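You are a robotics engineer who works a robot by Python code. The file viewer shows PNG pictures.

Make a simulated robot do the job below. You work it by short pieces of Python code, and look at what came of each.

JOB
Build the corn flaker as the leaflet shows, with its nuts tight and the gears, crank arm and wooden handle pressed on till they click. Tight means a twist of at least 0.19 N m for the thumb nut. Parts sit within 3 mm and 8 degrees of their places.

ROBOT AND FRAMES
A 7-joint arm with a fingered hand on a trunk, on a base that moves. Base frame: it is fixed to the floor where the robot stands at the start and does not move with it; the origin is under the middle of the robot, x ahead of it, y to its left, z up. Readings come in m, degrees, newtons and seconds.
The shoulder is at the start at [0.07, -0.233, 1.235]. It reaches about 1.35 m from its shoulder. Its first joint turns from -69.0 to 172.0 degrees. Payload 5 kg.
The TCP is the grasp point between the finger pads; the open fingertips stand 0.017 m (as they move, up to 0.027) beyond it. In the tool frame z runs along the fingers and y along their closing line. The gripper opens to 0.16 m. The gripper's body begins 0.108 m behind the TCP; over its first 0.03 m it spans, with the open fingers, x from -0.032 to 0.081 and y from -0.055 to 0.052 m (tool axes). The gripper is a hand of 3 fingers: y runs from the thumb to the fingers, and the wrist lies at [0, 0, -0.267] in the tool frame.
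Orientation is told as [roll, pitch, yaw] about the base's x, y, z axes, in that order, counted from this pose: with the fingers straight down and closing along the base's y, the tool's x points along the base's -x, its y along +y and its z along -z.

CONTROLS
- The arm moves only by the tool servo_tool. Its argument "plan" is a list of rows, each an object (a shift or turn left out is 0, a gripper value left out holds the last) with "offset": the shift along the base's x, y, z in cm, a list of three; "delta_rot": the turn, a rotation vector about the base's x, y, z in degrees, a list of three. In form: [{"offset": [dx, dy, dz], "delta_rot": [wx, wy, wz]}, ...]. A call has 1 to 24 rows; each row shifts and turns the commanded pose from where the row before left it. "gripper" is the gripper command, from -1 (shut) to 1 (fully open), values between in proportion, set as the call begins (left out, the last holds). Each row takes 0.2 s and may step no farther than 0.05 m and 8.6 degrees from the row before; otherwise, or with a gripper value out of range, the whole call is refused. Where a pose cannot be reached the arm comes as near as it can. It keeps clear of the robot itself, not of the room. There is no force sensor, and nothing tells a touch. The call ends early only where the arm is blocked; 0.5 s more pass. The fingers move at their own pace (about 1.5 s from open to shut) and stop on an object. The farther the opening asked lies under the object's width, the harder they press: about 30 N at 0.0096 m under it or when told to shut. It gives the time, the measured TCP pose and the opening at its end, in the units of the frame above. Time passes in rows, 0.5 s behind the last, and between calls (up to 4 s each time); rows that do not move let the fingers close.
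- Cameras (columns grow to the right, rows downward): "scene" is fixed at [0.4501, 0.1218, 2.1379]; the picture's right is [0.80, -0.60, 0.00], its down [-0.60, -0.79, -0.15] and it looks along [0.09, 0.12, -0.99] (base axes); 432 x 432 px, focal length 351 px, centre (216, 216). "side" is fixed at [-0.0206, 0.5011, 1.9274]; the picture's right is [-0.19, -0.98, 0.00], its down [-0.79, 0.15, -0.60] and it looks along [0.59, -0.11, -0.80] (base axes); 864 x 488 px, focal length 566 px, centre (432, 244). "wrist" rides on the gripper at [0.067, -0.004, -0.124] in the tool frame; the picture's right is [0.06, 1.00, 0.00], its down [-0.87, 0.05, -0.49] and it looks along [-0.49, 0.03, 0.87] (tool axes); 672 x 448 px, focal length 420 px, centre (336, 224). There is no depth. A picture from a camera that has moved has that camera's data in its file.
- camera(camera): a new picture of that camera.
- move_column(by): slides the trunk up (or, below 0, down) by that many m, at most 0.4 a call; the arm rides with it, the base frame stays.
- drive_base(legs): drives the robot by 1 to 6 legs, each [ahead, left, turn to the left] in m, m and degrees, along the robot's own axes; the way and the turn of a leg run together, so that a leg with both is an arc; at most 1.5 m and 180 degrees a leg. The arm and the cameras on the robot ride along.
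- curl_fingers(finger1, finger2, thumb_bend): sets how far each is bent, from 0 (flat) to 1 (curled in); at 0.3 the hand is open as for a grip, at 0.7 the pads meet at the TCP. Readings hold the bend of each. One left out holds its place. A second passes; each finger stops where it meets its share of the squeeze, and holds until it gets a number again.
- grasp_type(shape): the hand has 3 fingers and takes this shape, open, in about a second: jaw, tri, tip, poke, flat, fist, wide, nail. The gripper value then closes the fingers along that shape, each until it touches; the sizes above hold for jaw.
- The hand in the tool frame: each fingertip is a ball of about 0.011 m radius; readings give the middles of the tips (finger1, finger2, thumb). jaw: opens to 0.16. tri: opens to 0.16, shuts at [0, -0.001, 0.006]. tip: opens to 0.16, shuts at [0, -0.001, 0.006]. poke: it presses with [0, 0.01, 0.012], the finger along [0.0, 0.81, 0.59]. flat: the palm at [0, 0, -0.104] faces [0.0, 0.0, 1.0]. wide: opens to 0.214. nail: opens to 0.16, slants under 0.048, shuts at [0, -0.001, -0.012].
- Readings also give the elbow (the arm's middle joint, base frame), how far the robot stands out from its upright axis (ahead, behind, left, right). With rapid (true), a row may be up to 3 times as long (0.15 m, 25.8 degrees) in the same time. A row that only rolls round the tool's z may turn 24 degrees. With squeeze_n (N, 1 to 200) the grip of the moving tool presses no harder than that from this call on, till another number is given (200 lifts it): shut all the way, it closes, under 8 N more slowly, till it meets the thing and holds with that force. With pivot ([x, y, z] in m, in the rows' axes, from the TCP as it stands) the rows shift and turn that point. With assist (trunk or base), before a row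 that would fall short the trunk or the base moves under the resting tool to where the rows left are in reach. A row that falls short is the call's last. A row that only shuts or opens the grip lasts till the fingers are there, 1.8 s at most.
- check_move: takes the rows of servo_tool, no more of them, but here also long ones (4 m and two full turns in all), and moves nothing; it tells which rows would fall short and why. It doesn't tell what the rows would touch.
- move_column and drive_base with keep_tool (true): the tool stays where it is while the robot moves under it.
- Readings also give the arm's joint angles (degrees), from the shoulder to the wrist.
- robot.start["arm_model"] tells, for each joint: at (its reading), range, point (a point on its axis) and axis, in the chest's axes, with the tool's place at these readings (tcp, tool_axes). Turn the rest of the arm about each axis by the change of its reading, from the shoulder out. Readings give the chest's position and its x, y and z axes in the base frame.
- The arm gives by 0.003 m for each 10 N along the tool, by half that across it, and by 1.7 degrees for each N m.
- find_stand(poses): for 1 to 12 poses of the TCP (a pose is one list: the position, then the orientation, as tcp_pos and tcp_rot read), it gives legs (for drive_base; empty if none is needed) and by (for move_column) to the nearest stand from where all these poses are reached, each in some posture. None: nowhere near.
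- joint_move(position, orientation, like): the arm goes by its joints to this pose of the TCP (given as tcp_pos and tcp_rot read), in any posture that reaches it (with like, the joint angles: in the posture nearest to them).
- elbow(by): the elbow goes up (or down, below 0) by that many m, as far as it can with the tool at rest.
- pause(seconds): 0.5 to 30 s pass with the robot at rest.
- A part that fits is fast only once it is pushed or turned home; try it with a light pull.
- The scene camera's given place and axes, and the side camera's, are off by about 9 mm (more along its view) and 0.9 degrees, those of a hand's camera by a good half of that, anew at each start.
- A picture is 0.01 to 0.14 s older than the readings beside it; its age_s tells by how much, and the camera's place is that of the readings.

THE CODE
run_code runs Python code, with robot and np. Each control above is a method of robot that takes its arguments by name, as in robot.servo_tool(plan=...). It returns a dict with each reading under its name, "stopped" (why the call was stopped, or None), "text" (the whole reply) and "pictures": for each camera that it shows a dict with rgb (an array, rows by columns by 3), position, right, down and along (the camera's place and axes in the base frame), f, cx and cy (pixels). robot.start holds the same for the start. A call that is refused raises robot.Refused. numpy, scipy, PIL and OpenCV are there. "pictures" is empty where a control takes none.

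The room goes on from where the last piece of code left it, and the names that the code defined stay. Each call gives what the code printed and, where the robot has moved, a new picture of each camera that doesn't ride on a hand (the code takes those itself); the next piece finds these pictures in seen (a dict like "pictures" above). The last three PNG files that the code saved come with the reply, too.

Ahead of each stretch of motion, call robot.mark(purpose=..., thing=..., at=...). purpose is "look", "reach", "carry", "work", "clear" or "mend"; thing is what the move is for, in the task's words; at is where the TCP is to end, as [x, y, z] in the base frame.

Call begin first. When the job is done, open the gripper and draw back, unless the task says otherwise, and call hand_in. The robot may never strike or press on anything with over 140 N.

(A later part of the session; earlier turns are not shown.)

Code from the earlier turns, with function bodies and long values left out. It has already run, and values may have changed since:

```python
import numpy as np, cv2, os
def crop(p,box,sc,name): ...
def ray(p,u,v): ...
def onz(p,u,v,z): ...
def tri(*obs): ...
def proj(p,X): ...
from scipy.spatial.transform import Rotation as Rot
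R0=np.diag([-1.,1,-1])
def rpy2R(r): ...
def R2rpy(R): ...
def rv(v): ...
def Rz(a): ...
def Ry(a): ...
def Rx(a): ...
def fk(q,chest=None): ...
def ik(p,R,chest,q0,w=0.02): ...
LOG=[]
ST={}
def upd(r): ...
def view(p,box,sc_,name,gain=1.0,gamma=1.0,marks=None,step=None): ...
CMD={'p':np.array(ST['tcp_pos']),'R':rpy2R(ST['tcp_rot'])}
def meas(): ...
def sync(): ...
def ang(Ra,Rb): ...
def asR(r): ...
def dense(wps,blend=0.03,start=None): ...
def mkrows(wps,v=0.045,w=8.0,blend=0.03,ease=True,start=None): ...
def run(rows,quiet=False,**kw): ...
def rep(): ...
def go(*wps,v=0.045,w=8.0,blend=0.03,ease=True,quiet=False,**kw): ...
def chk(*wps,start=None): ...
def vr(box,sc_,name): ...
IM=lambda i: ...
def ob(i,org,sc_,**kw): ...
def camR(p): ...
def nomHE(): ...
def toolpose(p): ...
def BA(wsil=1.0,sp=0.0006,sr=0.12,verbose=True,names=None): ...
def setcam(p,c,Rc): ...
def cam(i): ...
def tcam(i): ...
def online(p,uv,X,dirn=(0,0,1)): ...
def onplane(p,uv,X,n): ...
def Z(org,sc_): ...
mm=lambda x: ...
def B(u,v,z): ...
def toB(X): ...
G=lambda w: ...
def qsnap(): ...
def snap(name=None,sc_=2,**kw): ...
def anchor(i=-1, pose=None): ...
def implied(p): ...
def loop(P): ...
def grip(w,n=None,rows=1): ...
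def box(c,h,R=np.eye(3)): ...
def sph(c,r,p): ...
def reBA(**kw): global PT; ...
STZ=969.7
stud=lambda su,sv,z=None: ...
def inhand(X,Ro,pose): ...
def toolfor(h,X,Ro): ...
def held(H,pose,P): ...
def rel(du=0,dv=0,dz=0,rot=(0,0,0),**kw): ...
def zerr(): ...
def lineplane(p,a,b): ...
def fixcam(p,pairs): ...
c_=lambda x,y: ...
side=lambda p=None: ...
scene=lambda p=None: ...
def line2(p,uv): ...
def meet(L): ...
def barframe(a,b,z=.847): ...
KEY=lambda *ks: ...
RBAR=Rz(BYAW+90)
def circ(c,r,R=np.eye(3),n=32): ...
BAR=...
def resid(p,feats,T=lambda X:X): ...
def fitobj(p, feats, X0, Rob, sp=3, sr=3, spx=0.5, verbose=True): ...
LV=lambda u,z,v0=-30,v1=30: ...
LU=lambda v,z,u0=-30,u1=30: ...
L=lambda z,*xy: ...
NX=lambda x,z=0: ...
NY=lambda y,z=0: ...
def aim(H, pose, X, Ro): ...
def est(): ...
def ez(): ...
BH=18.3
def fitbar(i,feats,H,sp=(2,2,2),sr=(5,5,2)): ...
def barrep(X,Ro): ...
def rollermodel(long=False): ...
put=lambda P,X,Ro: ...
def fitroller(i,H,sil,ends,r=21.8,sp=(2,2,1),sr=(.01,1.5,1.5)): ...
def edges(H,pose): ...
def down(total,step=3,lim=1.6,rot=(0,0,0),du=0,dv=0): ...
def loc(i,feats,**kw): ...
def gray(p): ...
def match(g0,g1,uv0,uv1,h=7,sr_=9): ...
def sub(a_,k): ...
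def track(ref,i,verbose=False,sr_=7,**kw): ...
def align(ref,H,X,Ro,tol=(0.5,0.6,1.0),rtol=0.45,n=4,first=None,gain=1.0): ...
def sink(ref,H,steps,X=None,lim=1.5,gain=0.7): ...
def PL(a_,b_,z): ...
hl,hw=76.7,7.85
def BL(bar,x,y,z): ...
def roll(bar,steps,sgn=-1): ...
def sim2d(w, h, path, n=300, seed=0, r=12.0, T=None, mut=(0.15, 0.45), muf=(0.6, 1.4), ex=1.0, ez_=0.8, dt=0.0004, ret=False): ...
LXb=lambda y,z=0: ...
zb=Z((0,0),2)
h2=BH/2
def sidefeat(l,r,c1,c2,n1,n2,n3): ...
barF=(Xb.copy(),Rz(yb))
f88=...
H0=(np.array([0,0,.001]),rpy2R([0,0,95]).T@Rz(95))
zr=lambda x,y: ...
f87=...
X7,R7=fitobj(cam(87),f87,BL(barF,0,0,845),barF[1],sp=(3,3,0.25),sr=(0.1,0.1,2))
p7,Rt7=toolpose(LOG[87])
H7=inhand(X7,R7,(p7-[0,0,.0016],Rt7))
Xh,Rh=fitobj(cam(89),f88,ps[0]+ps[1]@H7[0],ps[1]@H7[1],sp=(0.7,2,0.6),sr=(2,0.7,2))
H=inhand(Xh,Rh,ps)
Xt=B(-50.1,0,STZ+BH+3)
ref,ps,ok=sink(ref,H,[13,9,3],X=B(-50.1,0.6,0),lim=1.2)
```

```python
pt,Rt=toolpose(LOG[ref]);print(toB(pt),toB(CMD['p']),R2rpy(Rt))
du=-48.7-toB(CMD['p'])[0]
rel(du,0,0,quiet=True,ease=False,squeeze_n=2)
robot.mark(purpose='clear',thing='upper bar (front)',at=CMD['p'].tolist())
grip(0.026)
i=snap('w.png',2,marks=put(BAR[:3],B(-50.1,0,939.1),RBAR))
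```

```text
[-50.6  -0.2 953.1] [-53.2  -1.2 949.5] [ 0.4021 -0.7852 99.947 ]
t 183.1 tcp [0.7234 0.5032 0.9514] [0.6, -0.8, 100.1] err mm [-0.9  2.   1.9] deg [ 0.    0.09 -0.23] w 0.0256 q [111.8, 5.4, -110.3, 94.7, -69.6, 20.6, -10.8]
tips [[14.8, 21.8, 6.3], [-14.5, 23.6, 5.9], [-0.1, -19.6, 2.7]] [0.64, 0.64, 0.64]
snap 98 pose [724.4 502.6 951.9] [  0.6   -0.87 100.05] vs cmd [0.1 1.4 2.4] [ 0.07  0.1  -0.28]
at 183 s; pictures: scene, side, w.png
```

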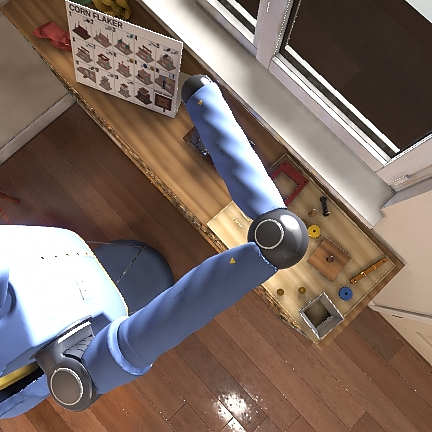

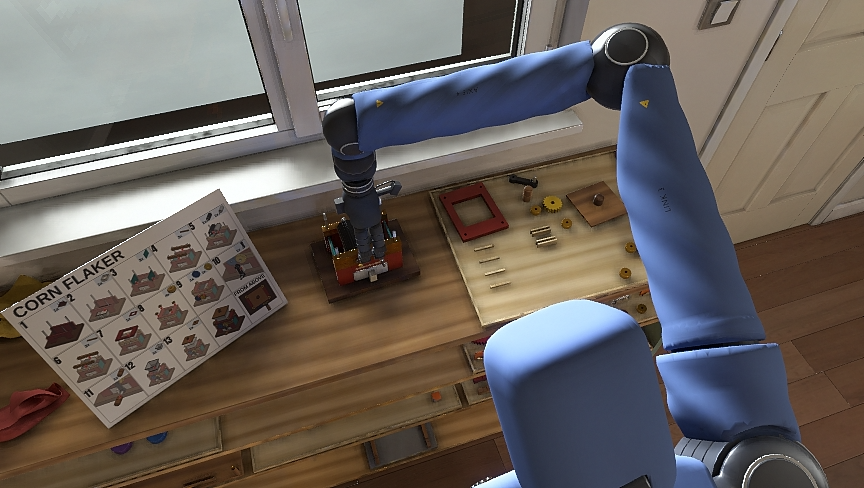

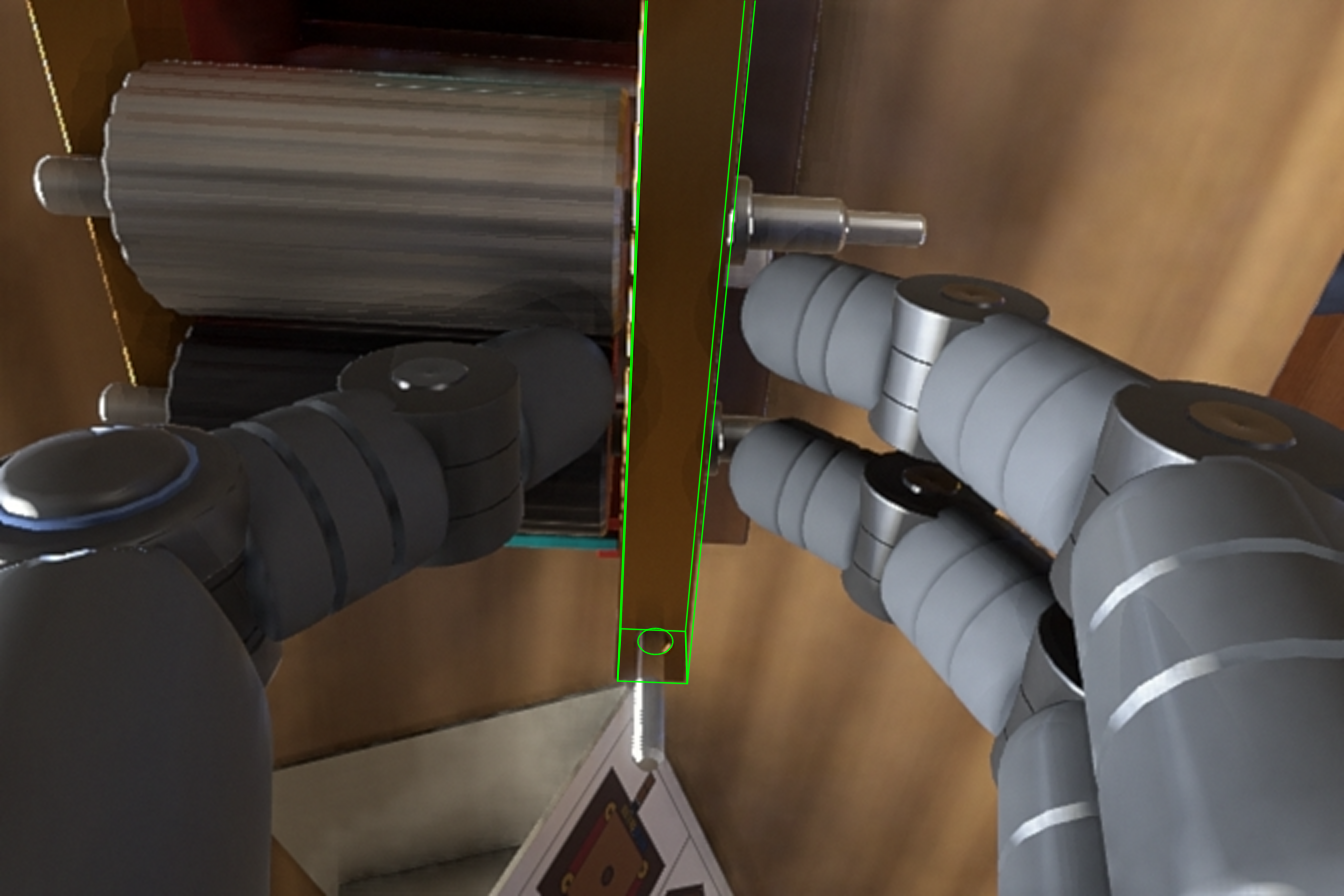

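```python
anchor(98)
TIPZ=19.5
barR=(np.array([.9153,-.2056,.845]),Rz(-4.6))
tgt=BL(barR,0,hw-34.5,880)
wps=[(B(-49,0,1005),100),(np.array([.76,.33,1.01]),80),(BL(barR,-10,-10,930),-4.6),(tgt,-4.6)]
chk(*wps)
robot.mark(purpose='reach',thing='upper bar (rear)',at=tgt.tolist())
go(*wps,blend=0.04,gripper=G(0.047),squeeze_n=25)
i=snap('w.png',2,marks=put(BAR,*barR))
```

```text
every row is in reach
fingertips at the last pose, as now bent (base frame): [[0.899, -0.21, 0.872], [0.929, -0.212, 0.872], [0.911, -0.253, 0.875]]
t 187.7 tcp [ 0.9132 -0.2309  0.8787] [-0.1, 0.6, -4.4] err mm [ 0.   1.3 -1.3] deg [-0.05  0.61  0.2 ] w 0.0473 q [106.6, 43.3, -126.3, 62.1, -73.8, 21.8, 22.6]
snap 99 pose [ 913.6 -231.6  877.8] [-0.1   0.56 -4.37] vs cmd [ 0.4  0.6 -2.2] [-0.05  0.57  0.23]
at 188 s; pictures: scene, side, w.png
```

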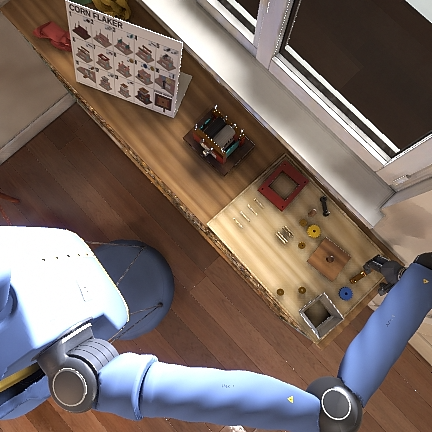

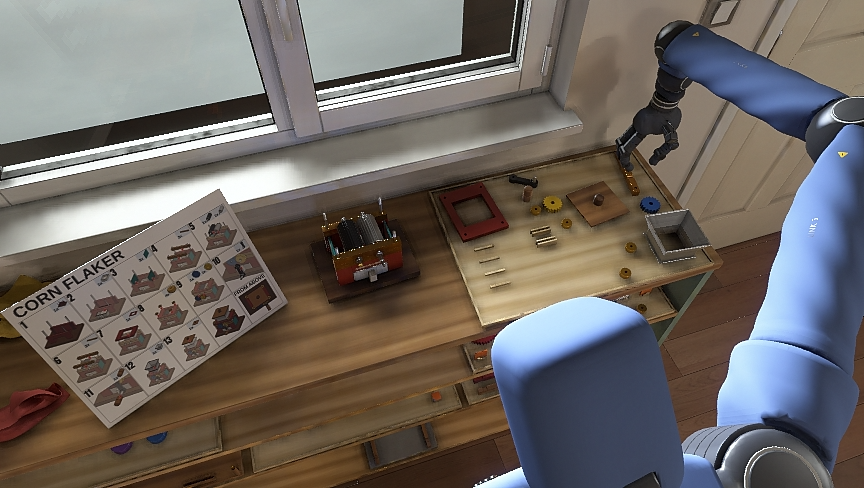

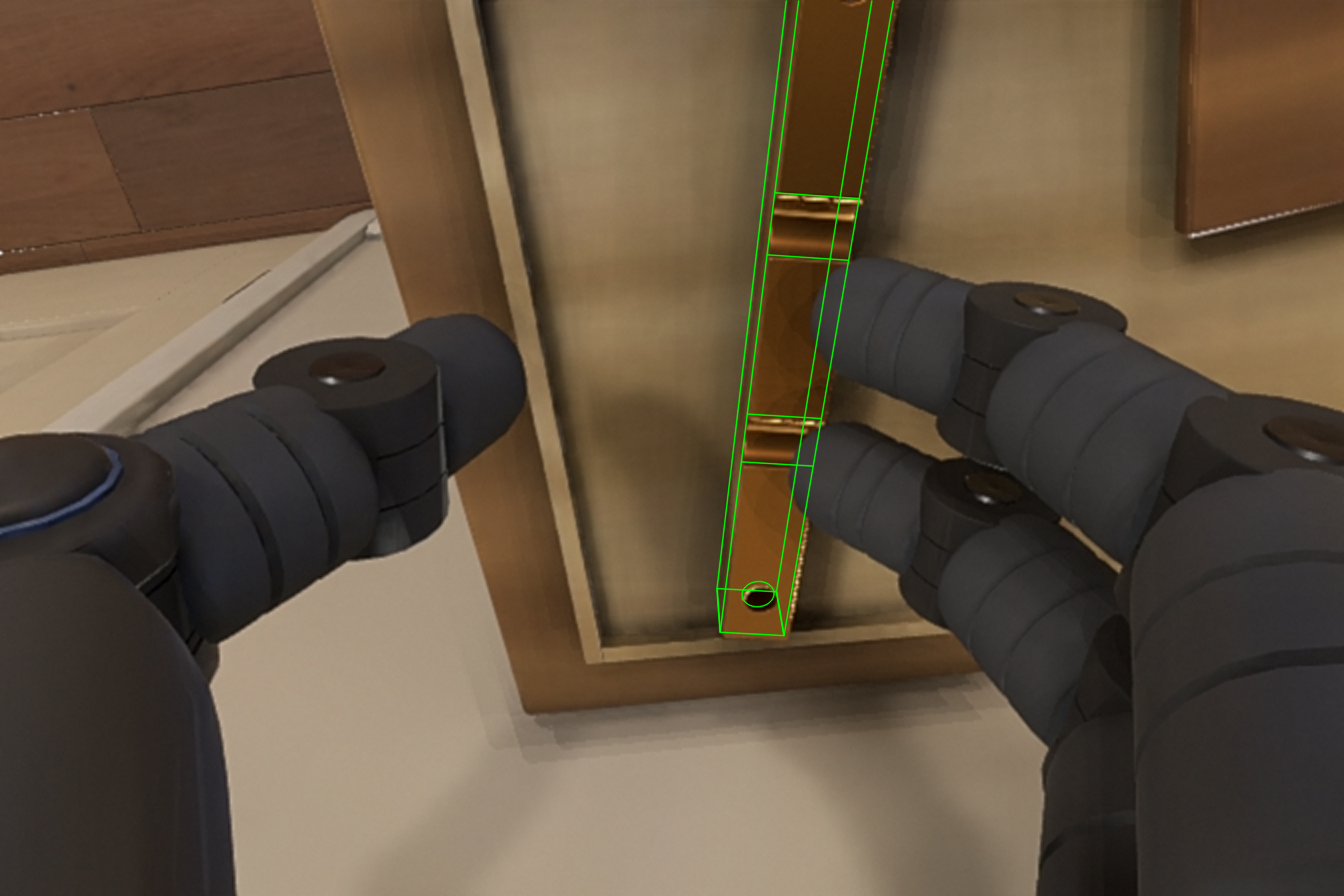

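```python
p=cam(99)
view(p,(340,0,480,340),4,'a.png',gamma=0.8)
for nm,uv,z in[('back foot',(700,637),.8267),('back foot2',(900,620),.8267),('right foot',(530,240),.8267),('right top',(524,240),.832),('lid corner',(1190,236),.838),('lid',(1197,0),.838)]:
    print(nm,mm(barR[1].T@(onz(p,*zb(*uv),z)-barR[0])))
```

```text
back foot [ 94.6 -10.8 -18.3]
back foot2 [ 85.   42.6 -18.3]
right foot [-11.7 -55.7 -18.3]
right top [-13.1 -56.1 -13. ]
lid corner [-24.4  75.7  -7. ]
lid [-64.6  62.   -7. ]
at 188 s; pictures: a.png
```

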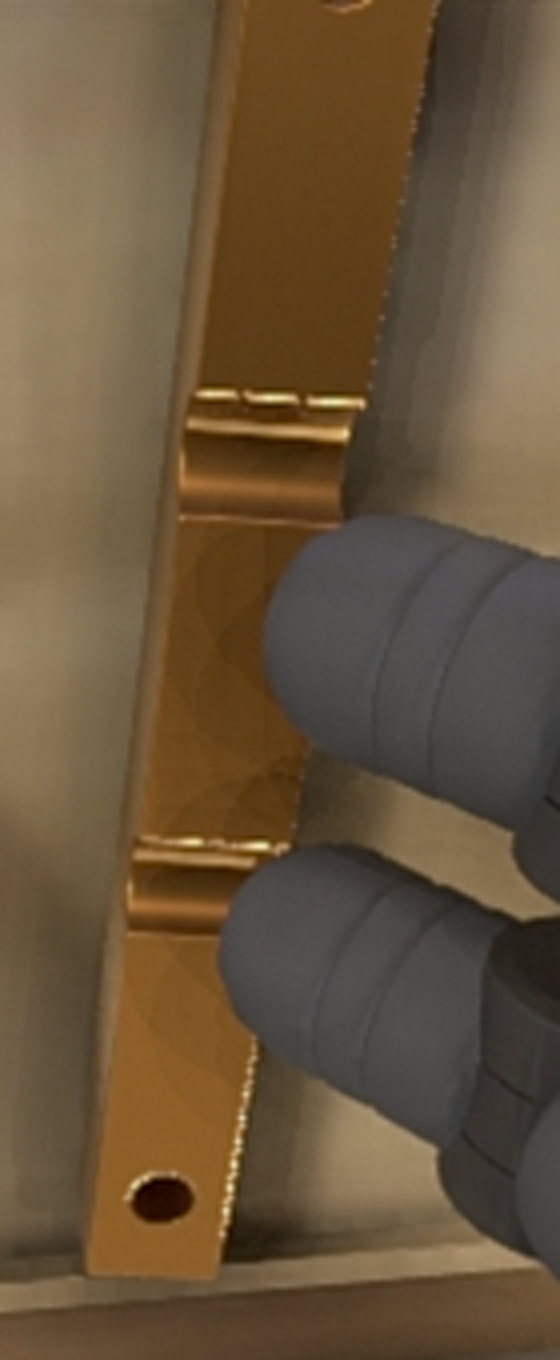

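```python
z4=Z((340,0),4)
feats=[(LXb(-hw),[z4(243,5),z4(197,390),z4(180,520),z4(139,835),z4(128,935)]),(LXb(hw),[z4(437,5),z4(369,395),z4(293,840),z4(257,1045)]),((hl,-hw,0),z4(88,1273)),((hl,hw,0),z4(216,1277)),((64.4,0,0),z4(160,1197)),
(NX(-28.6),z4(280,400)),(NX(-17),z4(260,519)),(NX(17),z4(210,845)),(NX(28.6),z4(175,937))]
Xb,Rb=fitobj(cam(99),feats,barR[0],barR[1],sp=(5,5,1.5),sr=(0.1,0.1,3));yb=R2rpy(Rb@R0)[2];print(mm(Xb),yb)
barR=(Xb.copy(),Rz(yb));top=Xb[2]*1000
print(mm(ST['fingertips']).tolist())
anchor(99)
tgt=BL(barR,0,hw+0.5-34.7,top+21)
robot.mark(purpose='reach',thing='upper bar (rear)',at=tgt.tolist())
go((tgt,yb),v=0.012)
i=snap('w0.png',2,marks=put(BAR,*barR))
pt,Rt=toolpose(LOG[i]);th=barR[1].T@(pt+Rt@np.array([0,.0347,.005])-barR[0])*1000;print(th)
```

```text
fit corr [0.41 0.62 1.13 0.   0.04 0.12] res [ 0.4 -0.   0.2  0.6  0.3 -0.4 -0.3 -0.5 -0.3 -0.3  0.1 -0.3  0.8  0.7  0.1  0.3 -1.   1.   0.5]
[ 915.8 -205.   846.1] -4.480842368711031
[[14.5, 34.4, 5.1], [-15.8, 33.9, 5.6], [-0.4, -35.1, 5.4]]
t 189.1 tcp [ 0.9139 -0.2331  0.8672] [0.2, 0.0, -4.8] err mm [ 0.2 -1.8  0.1] deg [ 0.2  -0.02 -0.32] w 0.0473 q [105.9, 43.9, -125.8, 62.9, -72.7, 20.9, 23.6]
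snap 100 pose [ 913.6 -232.4  867.6] [ 0.15 -0.02 -4.88] vs cmd [-0.1 -1.1  0.4] [ 0.15 -0.03 -0.4 ]
[ 0.2108  7.229  16.5355]
at 189 s; pictures: scene, side, w0.png
```

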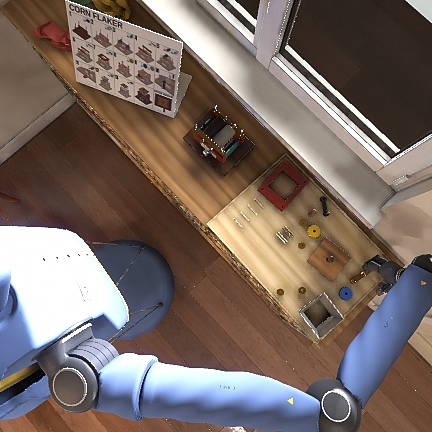

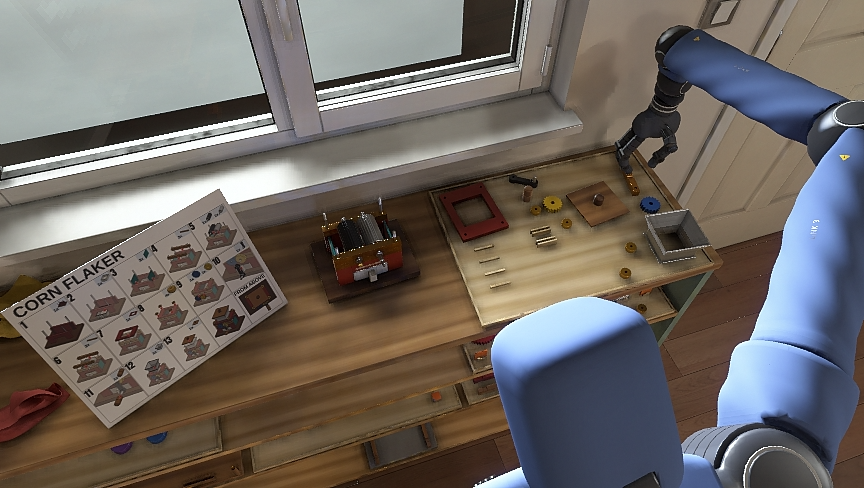

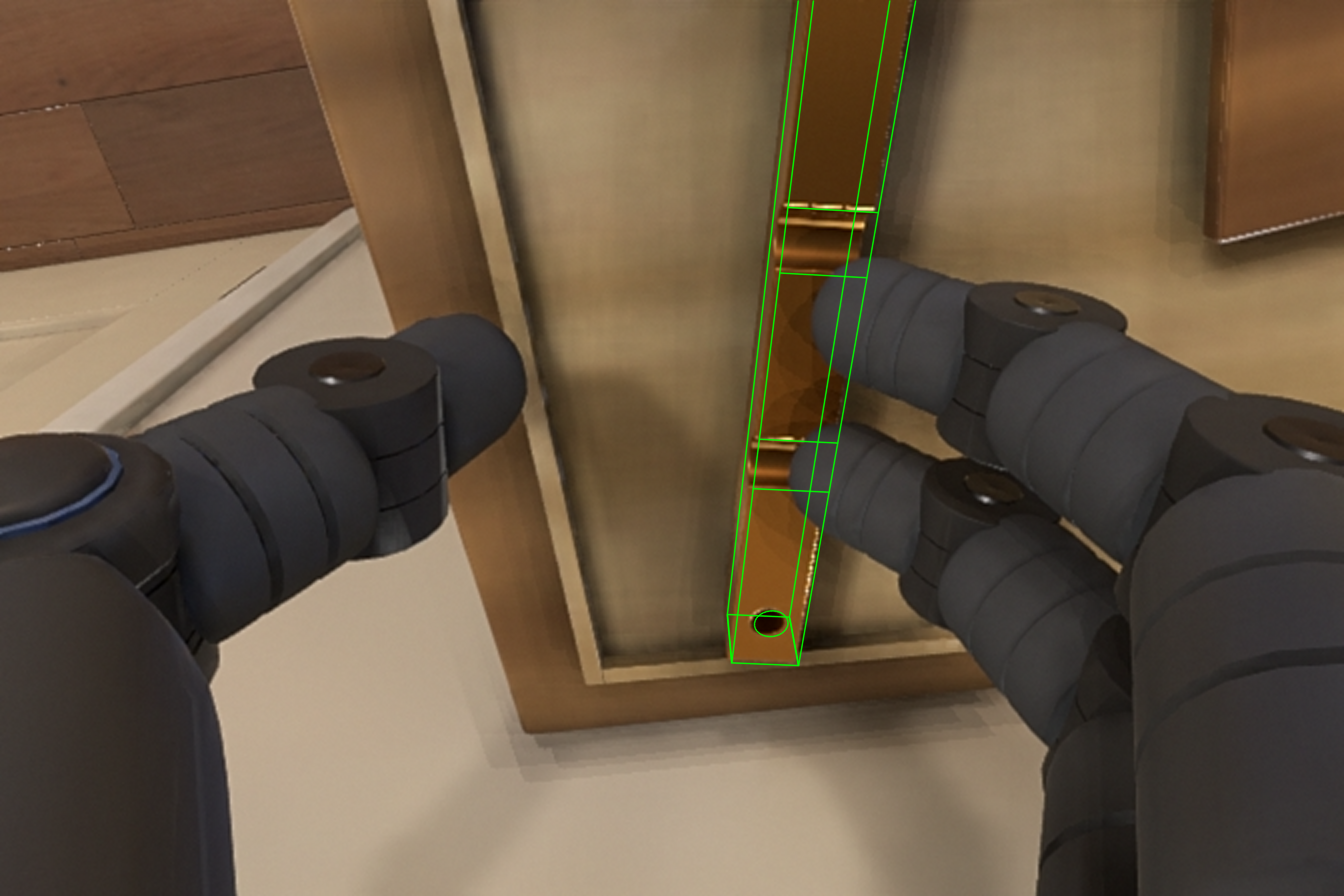

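```python
robot.mark(purpose='work',thing='upper bar (rear): roll it over',at=(CMD['p']+barR[1]@[0,.018,-.013]).tolist())
roll(barR,[(0.6,-5.5),(0,-4.7),(3,-0.3),(3.5,-0.5),(3.5,-0.7),(4,-0.9),(3.5,-1.0)],sgn=1)
print(mm(ST['fingertips']).tolist())
i=snap('w.png',2)
```

```text
t 191.0 tcp [ 0.9153 -0.2148  0.8556] [0.1, -0.1, -4.9] err mm [ 0.2 -1.6  2.1] deg [ 0.09 -0.11 -0.42] w 0.0466 q [104.8, 43.6, -124.7, 64.1, -72.1, 19.8, 25.3]
[[15.6, 35.7, 7.2], [-14.8, 35.8, 7.4], [-0.4, -35.1, 5.4]]
snap 101 pose [ 915.1 -214.7  855.2] [ 0.13 -0.05 -4.85] vs cmd [-0.  -1.4  1.7] [ 0.12 -0.07 -0.37]
at 191 s; pictures: scene, side, w.png
```

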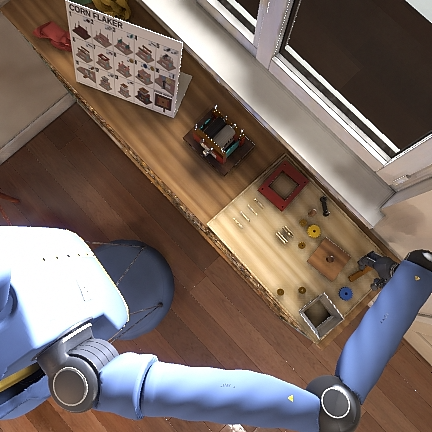

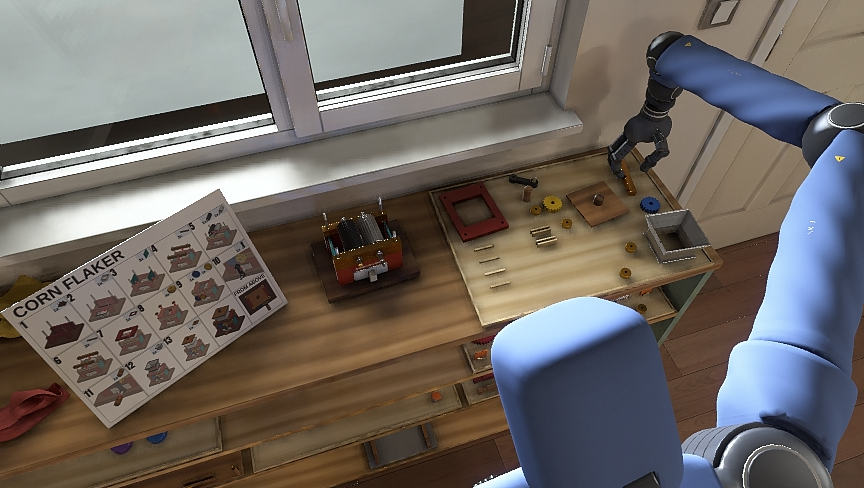

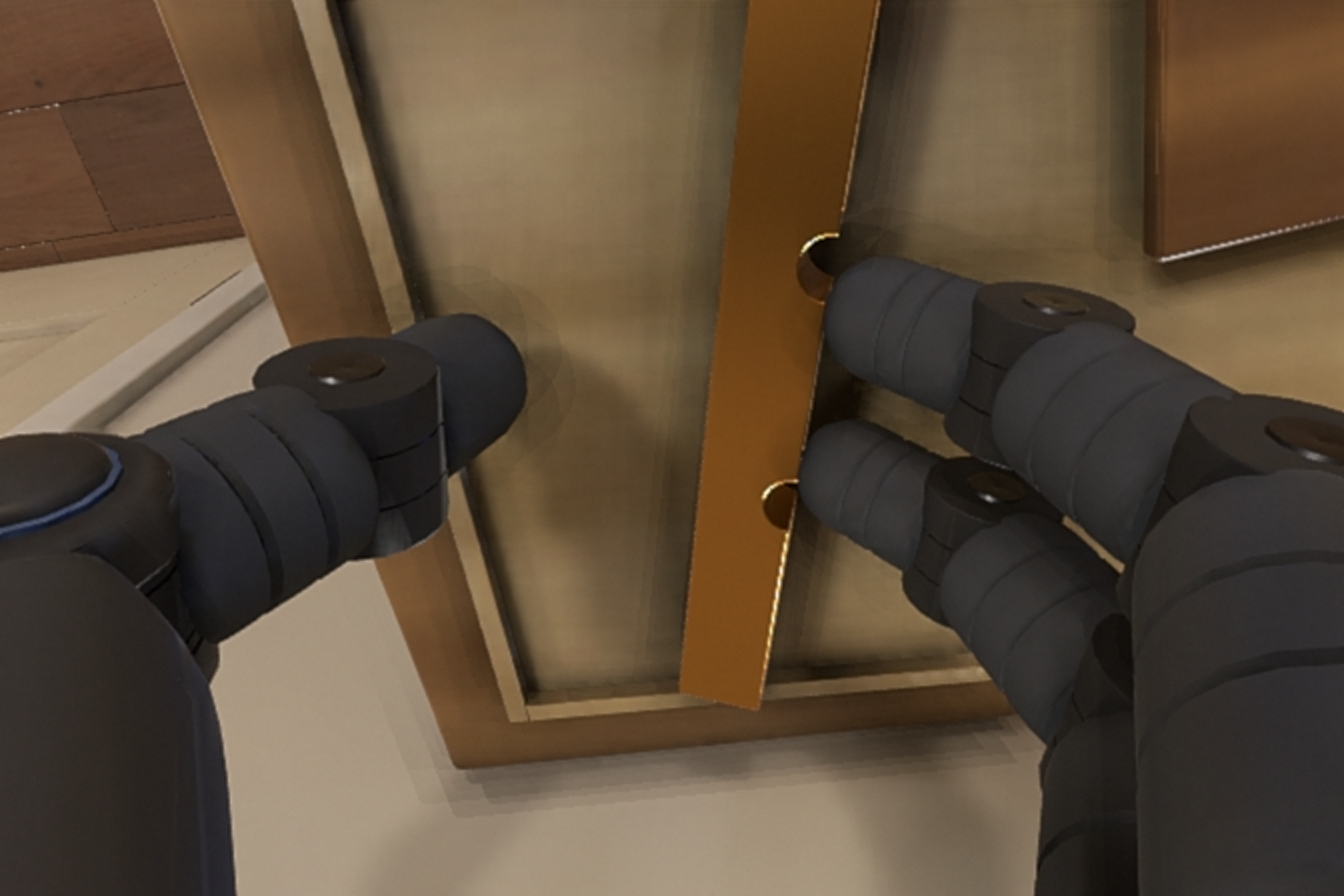

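```python
def sidefeat2(l,r,c1,c2,ns):
    return [(LXb(-h2),[zb(*a_) for a_ in l]),(LXb(h2),[zb(*a_) for a_ in r]),((hl,-h2,0),zb(*c1)),((hl,h2,0),zb(*c2))]+[((x_,h2,0),zb(*a_)) for x_,a_ in ns]
f=sidefeat2([(748,5),(725,230),(702,450),(683,650)],[(880,5),(845,210),(812,400),(770,650)],(679,692),(760,711),[(-28.6,(841,236)),(17,(799,482)),(28.6,(790,531))])
Xs,Rs_=fitobj(cam(101),f,BL(barR,0,8,845),barR[1]@Rx(10),sp=(3,5,2.),sr=(20,0.1,2));e=R2rpy(Rs_@R0);print(mm(Xs),e)
foot=Xs+Rs_@np.array([0,-h2,-15.7])/1000 if e[0]>0 else Xs
print('trailing foot',mm(barR[1].T@(foot-barR[0])),'leading foot',mm(barR[1].T@(Xs+Rs_@np.array([0,h2,-15.7])/1000-barR[0])))
ys=e[2];c=foot+Rz(ys)@np.array([0,h2,0])/1000;top=846.1-2.6;c[2]=top/1000
barS=(c,Rz(ys))
CMD['p'],CMD['R']=toolpose(LOG[101])
tgt=BL(barS,0,h2-34.7,top+21.5)
robot.mark(purpose='reach',thing='upper bar (rear)',at=tgt.tolist())
go((CMD['p']+[0,0,.009],ys),(BL(barS,0,h2+3-34.7,top+23.5),ys),(tgt,ys),v=0.012,blend=0.003)
SB=[np.array([[-hl,-h2,0],[hl,-h2,0],[hl,h2,0],[-hl,h2,0]])/1000]
i=snap('w0.png',2,marks=put(SB,*barS))
pt,Rt=toolpose(LOG[i]);th=barS[1].T@(pt+Rt@np.array([0,.0347,.005])-barS[0])*1000;print(th)
```

```text
fit corr [ 0.6  -0.55  0.86  3.58  0.04 -0.72] res [ 0.2  0.3  0.6 -0.  -0.3 -0.2  0.2 -0.  -0.2  0.2 -0.2  0.  -0.4 -0.1 -0.1 -0.7 -0.   0.5]
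[ 916.9 -197.8  845.8] [13.5833  0.1839 -5.1786]
trailing foot [  0.5   2.1 -17.8] leading foot [  0.7  19.9 -13.5]
t 192.2 tcp [ 0.913  -0.2193  0.8625] [0.1, 0.0, -4.9] err mm [-1.9 -0.  -2.5] deg [ 0.1  -0.01  0.28] w 0.0467 q [105.4, 43.8, -124.7, 63.8, -72.8, 20.1, 24.7]
snap 102 pose [ 913.5 -219.   862.9] [ 0.15  0.03 -4.88] vs cmd [-1.4  0.3 -2.1] [0.16 0.02 0.3 ]
[-1.6059  9.3672 14.4828]
at 192 s; pictures: scene, side, w0.png
```

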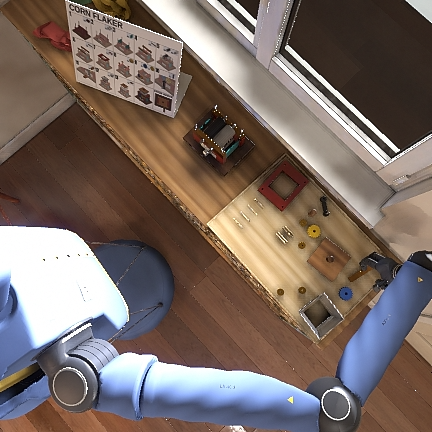

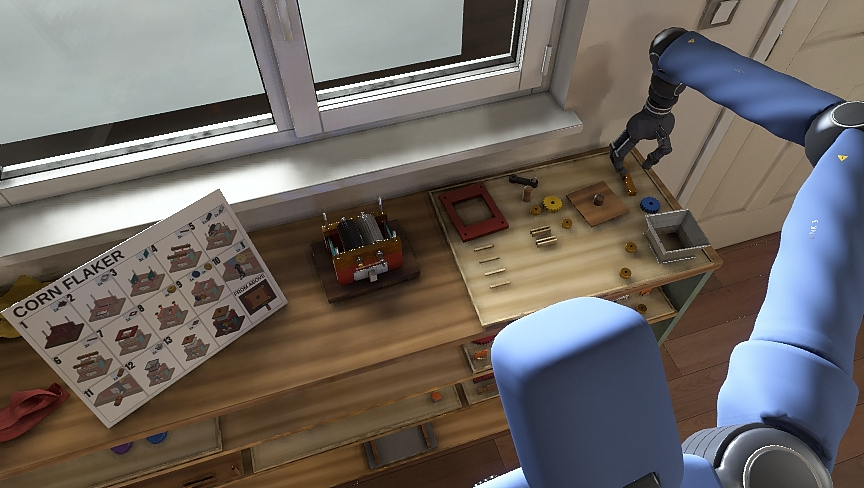

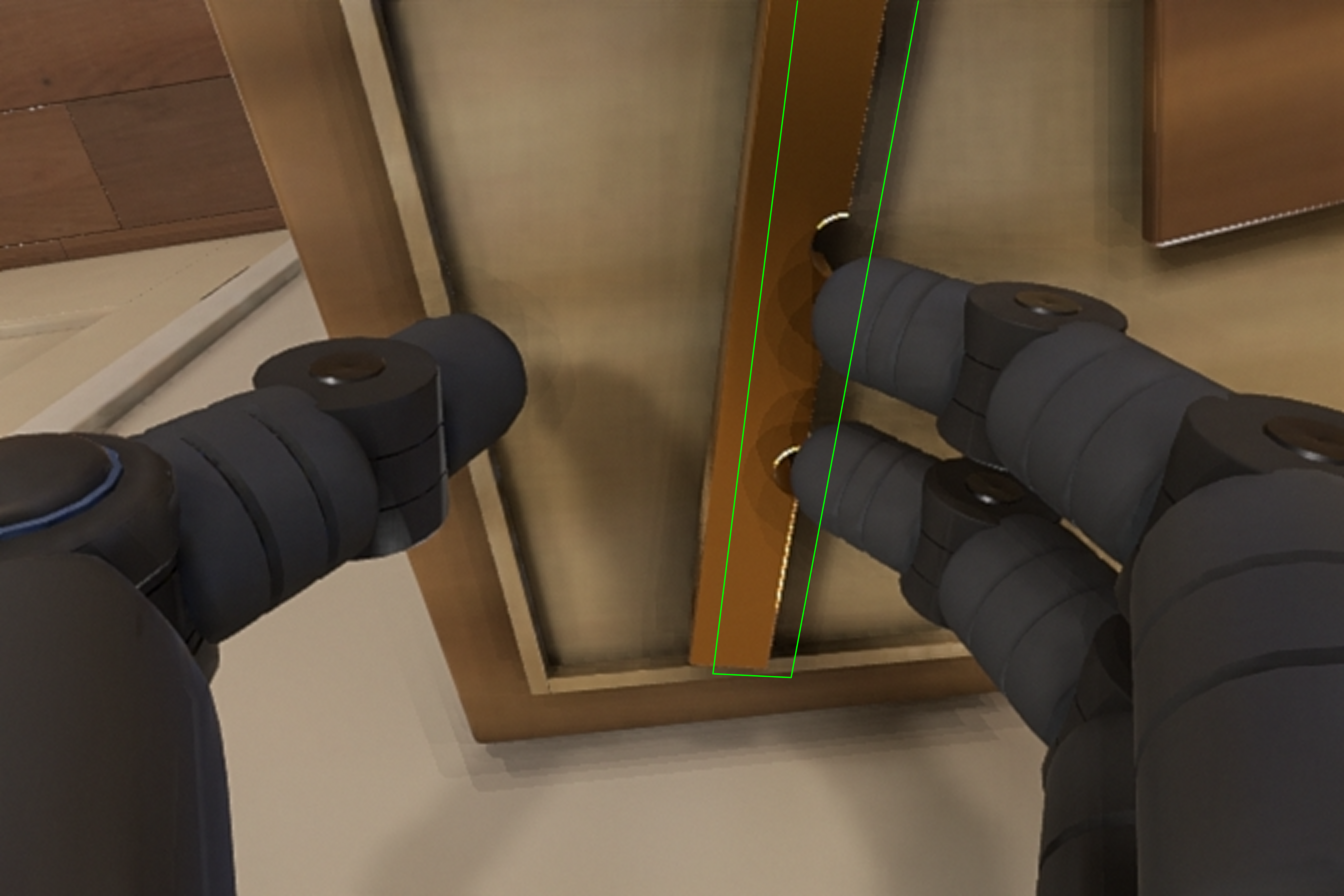

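```python
f=sidefeat2([(768,5),(739,260),(716,460),(694,650)],[(886,5),(852,200),(818,390),(777,630)],(692,664),(769,668),[(-28.6,(849,215)),(17,(806,448))])
Xs,Rs_=fitobj(cam(102),f,BL(barS,0,-5,843.3),barS[1],sp=(3,5,1.),sr=(0.1,0.1,2));ys=R2rpy(Rs_@R0)[2];print(mm(Xs),ys)
barS=(Xs.copy(),Rz(ys));top=Xs[2]*1000
pt,Rt=toolpose(LOG[102]);th=barS[1].T@(pt+Rt@np.array([0,.0347,.005])-barS[0])*1000;print(th)
dx=h2-th[1]-0.3
robot.mark(purpose='work',thing='upper bar (rear): roll it over',at=(CMD['p']+barS[1]@[0,.014,-.013]).tolist())
roll(barS,[(dx,0.5),(0,-(th[2]-5+0.5)/2),(0,-(th[2]-5+0.5)/2),(3,-0.3),(3.5,-0.5),(3.5,-0.7),(4,-0.9),(4.5,-1.1)],sgn=1)
print(mm(ST['fingertips']).tolist())
i=snap('w.png',2)
```

```text
fit corr [-1.02  0.37 -1.45 -0.01  0.   -0.26] res [-0.4 -0.5 -0.4 -0.3  0.2  0.1  0.3 -0.3 -0.1  0.1  0.4  0.2  0.2  0.6  1.4 -0.9]
[ 915.8 -198.4  841.9] -5.4394032651899655
[-0.6505 13.993  16.1297]
t 194.2 tcp [ 0.9159 -0.2056  0.8494] [0.1, 0.0, -4.9] err mm [-0.3  0.4 -1. ] deg [ 0.1  -0.01  0.28] w 0.0462 q [104.1, 43.4, -123.8, 64.3, -72.2, 19.2, 25.9]
[[15.4, 34.7, 6.8], [-15.1, 35.0, 6.9], [-0.4, -35.1, 5.4]]
snap 103 pose [ 915.3 -206.2  849.8] [ 0.07 -0.   -4.85] vs cmd [-0.8 -0.2 -0.6] [ 0.07 -0.01  0.32]
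at 194 s; pictures: scene, side, w.png
```

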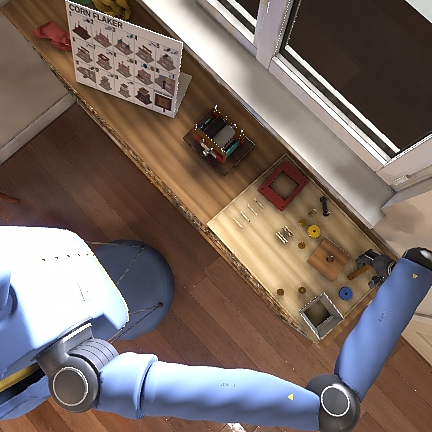

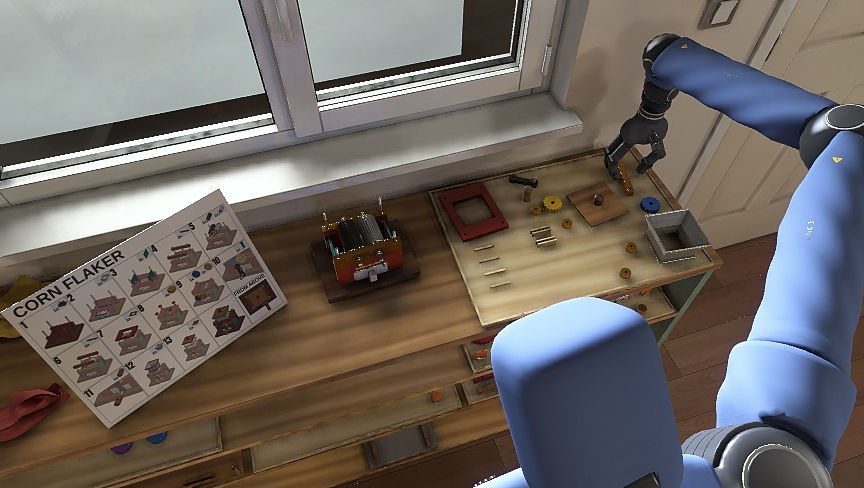

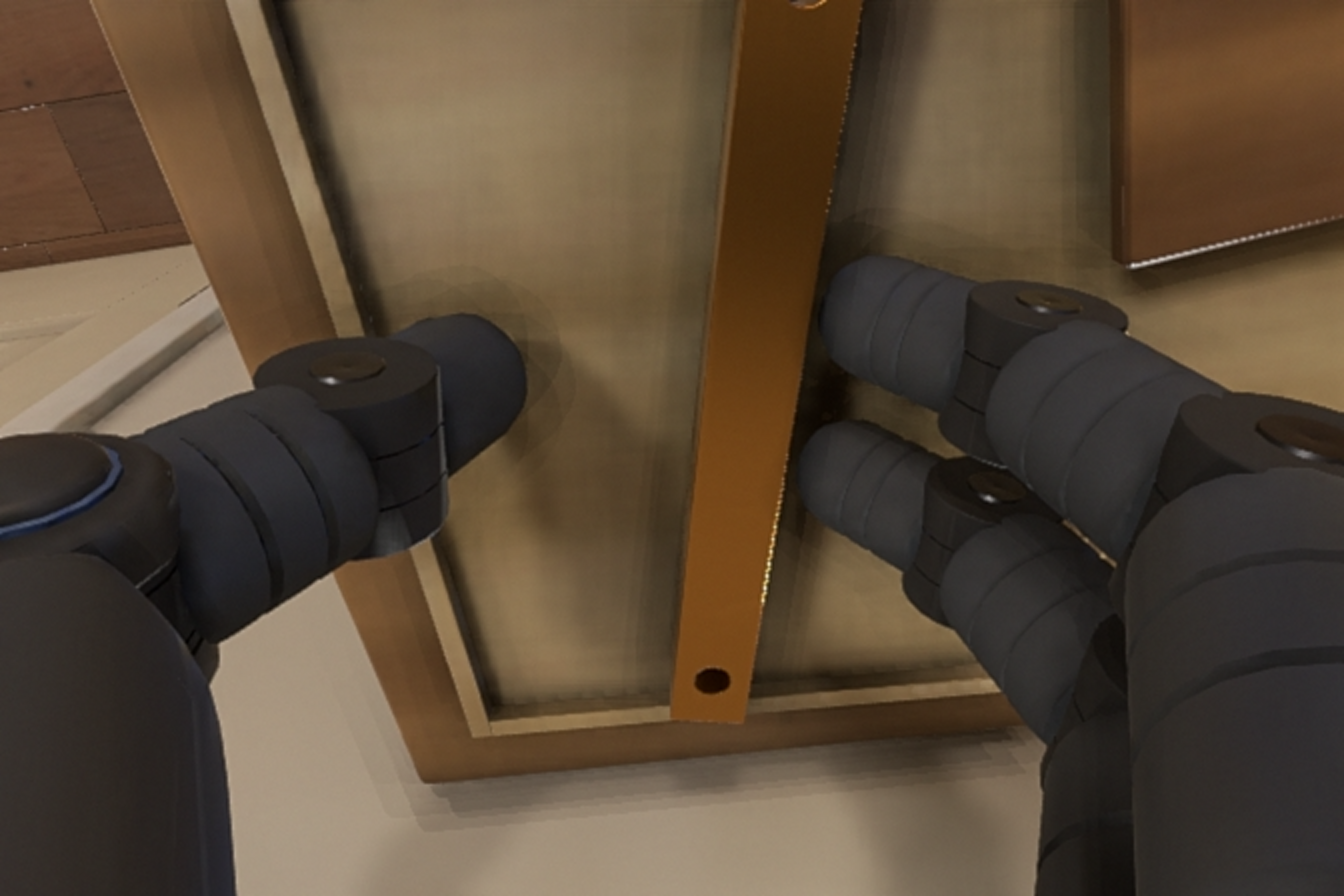

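```python
f=[(LXb(-hw),[zb(744,5),zb(718,250),zb(695,470),zb(676,660)]),(LXb(hw),[zb(863,5),zb(829,200),zb(797,400),zb(763,600)]),((hl,-hw,0),zb(671,718)),((hl,hw,0),zb(744,723)),((64.4,0,0),zb(712,681)),((-60.6,0,0),zb(805,9))]
Xb,Rb=fitobj(cam(103),f,BL(barS,0,8,845.3),barS[1],sp=(3,5,1.5),sr=(0.1,0.1,2));yb=R2rpy(Rb@R0)[2];print(mm(Xb),yb)
barR=(Xb.copy(),Rz(yb));anchor(103)
tgt=BL(barR,-1.5,-0.7,Xb[2]*1000+1.0)
robot.mark(purpose='reach',thing='upper bar (rear)',at=tgt.tolist())
go((BL(barR,-1.5,-4,849),yb),(tgt,yb),v=0.01,blend=0.003)
grip(0,25)
robot.mark(purpose='carry',thing='upper bar (rear)',at=B(50.1,0,992).tolist())
go((CMD['p']+[-.004,0,.03],CMD['R']),v=0.015)
print(mm(ST['fingertips']).tolist())
i=snap('w.png',2)
```

```text
fit corr [ 1.36 -1.24 -0.09  0.01  0.06 -0.11] res [ 0.9  1.   0.9  0.3 -0.7  0.1 -0.5 -0.  -0.3  0.8 -0.7  0.2  0.1 -0.6 -0.9 -0.2]
[ 917.8 -191.8  845.2] -5.548802868786786
t 195.3 tcp [ 0.9156 -0.1925  0.8459] [0.1, -0.3, -5.6] err mm [-0.6 -0.2 -0.3] deg [ 0.07 -0.31 -0.05] w 0.0465 q [104.8, 42.9, -124.9, 65.7, -71.3, 19.5, 28.6]
t 196.0 tcp [ 0.9156 -0.1927  0.8459] [0.0, -0.1, -5.7] err mm [-0.6 -0.4 -0.3] deg [-0.01 -0.1  -0.15] w 0.0325 q [104.9, 42.8, -124.9, 65.7, -71.3, 19.4, 28.6]
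tips [[13.9, 26.7, 6.4], [-14.7, 27.0, 5.6], [0.1, -28.3, 4.7]] [0.62, 0.62, 0.62]
t 197.3 tcp [ 0.913  -0.1915  0.8756] [0.0, -0.2, -5.7] err mm [ 0.8  0.8 -0.6] deg [-0.02 -0.2  -0.15] w 0.0 q [106.9, 43.5, -124.3, 66.9, -73.5, 19.5, 28.4]
[[15.2, 8.6, 7.0], [-15.2, 13.2, 5.7], [0.2, -8.6, 5.7]]
snap 104 pose [ 912.8 -192.4  875.6] [ 0.01 -0.19 -5.65] vs cmd [ 0.5 -0.1 -0.7] [-0.01 -0.19 -0.1 ]
at 197 s; pictures: scene, side, w.png
```

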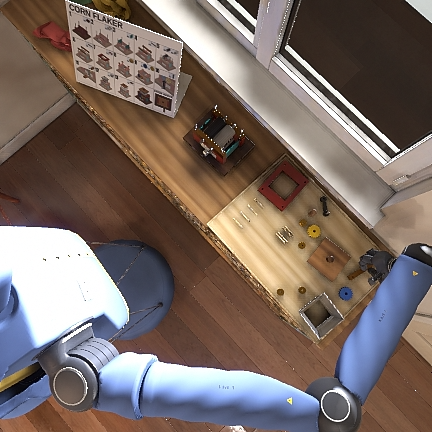

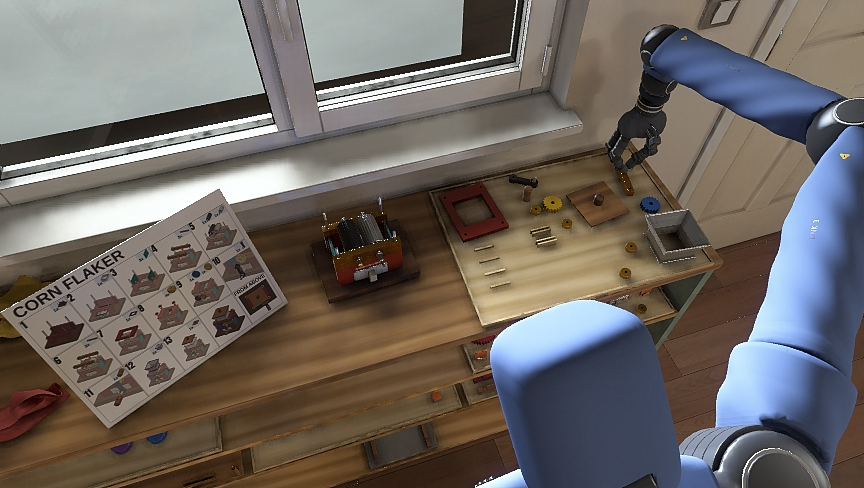

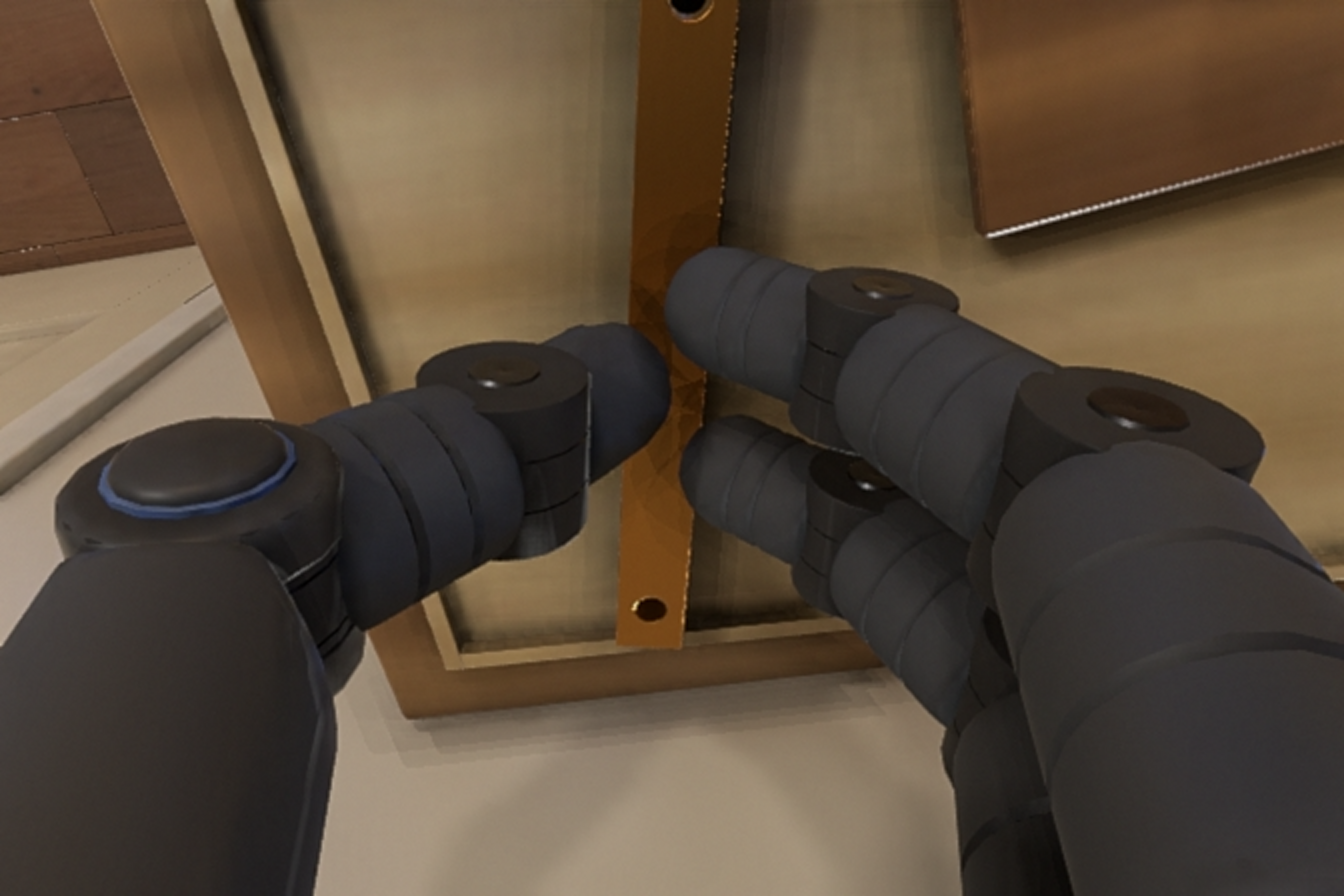

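```python
def shut(n,rows=3,maxn=5,tol=0.0012):
    r=run([{'offset':[0,0,0]}]*rows,quiet=True,gripper=-1,squeeze_n=n);d0=tipgap()
    for k in range(maxn):
        q=robot.camera(camera='wrist')
        w=q.get('grip_width')
        break
    rep();print('tips',mm(ST['fingertips']).tolist(),ST['bend']);return r
def tipgap():
    t=np.array(ST['fingertips']);return (t[:2,1].mean()-t[2,1])
f=[(LXb(-hw),[zb(641,5),zb(633,200),zb(629,310),zb(619,560)]),(LXb(hw),[zb(739,5),zb(722,200),zb(704,400),zb(687,600)]),((hl,-hw,0),zb(616,645)),((hl,hw,0),zb(681,648)),((64.4,0,0),zb(650,609)),((-60.6,0,0),zb(689,21))]
Xb,Rb=fitobj(cam(104),f,barR[0],barR[1],sp=(3,3,1.5),sr=(0.1,0.1,2));yb=R2rpy(Rb@R0)[2];print(mm(Xb),yb)
barR=(Xb.copy(),Rz(yb));barR[0][2]=.8452;anchor(104)
tgt=BL(barR,-1.5,-0.7,846.2)
robot.mark(purpose='mend',thing='upper bar (rear)',at=tgt.tolist())
go((BL(barR,-1.5,-0.7,869),yb),quiet=True,gripper=G(0.028),squeeze_n=200)
print(ST['grip_width'],tipgap())
assert tipgap()>0.043
go((tgt,yb),v=0.012)
run([{'offset':[0,0,0]}]*2,gripper=-1,squeeze_n=25);print(mm(ST['fingertips']).tolist())
```

```text
fit corr [-0.09 -0.55 -0.    0.    0.04 -0.01] res [ 0.4  0.6  0.4  0.4 -0.4 -0.6 -0.6 -1.1  0.3  0.4 -0.3  0.4  0.5 -0.3  0.  -0.2]
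[ 917.6 -192.3  845.2] -5.559512446462516
0.0267 0.049
t 198.9 tcp [ 0.9154 -0.1939  0.8472] [-0.1, -0.1, -5.7] err mm [-0.7 -1.1  1. ] deg [-0.11 -0.09 -0.14] w 0.0277 q [104.5, 43.2, -124.0, 65.8, -71.9, 18.9, 28.3]
t 199.8 tcp [ 0.9151 -0.1938  0.8481] [-0.1, -0.1, -5.7] err mm [-1.  -1.   1.9] deg [-0.11 -0.09 -0.14] w 0.01 q [104.6, 43.2, -124.0, 65.8, -71.9, 18.9, 28.3]
[[15.5, 19.0, 6.9], [-15.4, 17.6, 7.0], [0.6, -18.8, 6.1]]
at 200 s; pictures: scene, side
```

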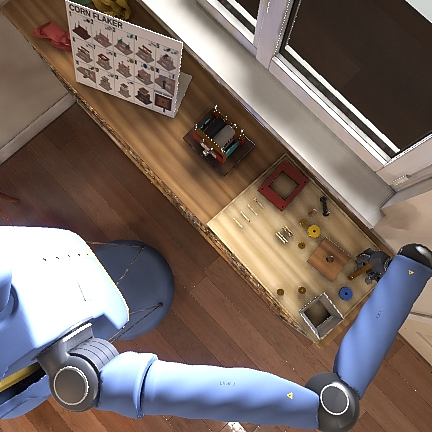

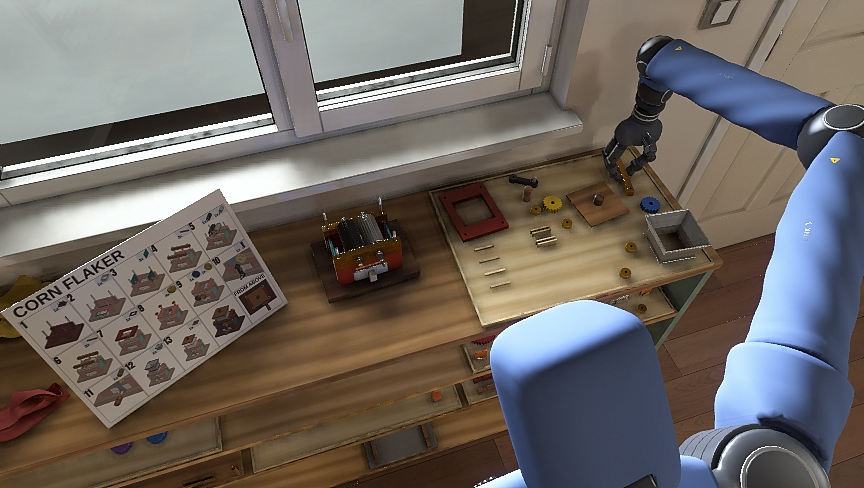

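```python
robot.mark(purpose='carry',thing='upper bar (rear)',at=B(50.1,0,992).tolist())
i=qsnap()['i']
go((CMD['p']+[-.003,0,.03],CMD['R']),v=0.015)
print(mm(ST['fingertips']).tolist())
i=snap('w.png',2)
```

```text
t 201.0 tcp [ 0.9123 -0.1929  0.8769] [0.0, 0.0, -5.7] err mm [-0.8 -0.1  0.7] deg [ 0.   -0.   -0.14] w 0.0128 q [106.6, 43.4, -124.4, 66.7, -73.4, 19.6, 28.4]
[[14.3, 15.4, 6.2], [-15.4, 16.9, 5.9], [-0.2, -15.7, 4.2]]
snap 106 pose [ 911.8 -193.2  876.6] [ 0.02  0.05 -5.69] vs cmd [-1.3 -0.3  0.4] [ 0.03  0.04 -0.13]
at 201 s; pictures: scene, side, w.png
```

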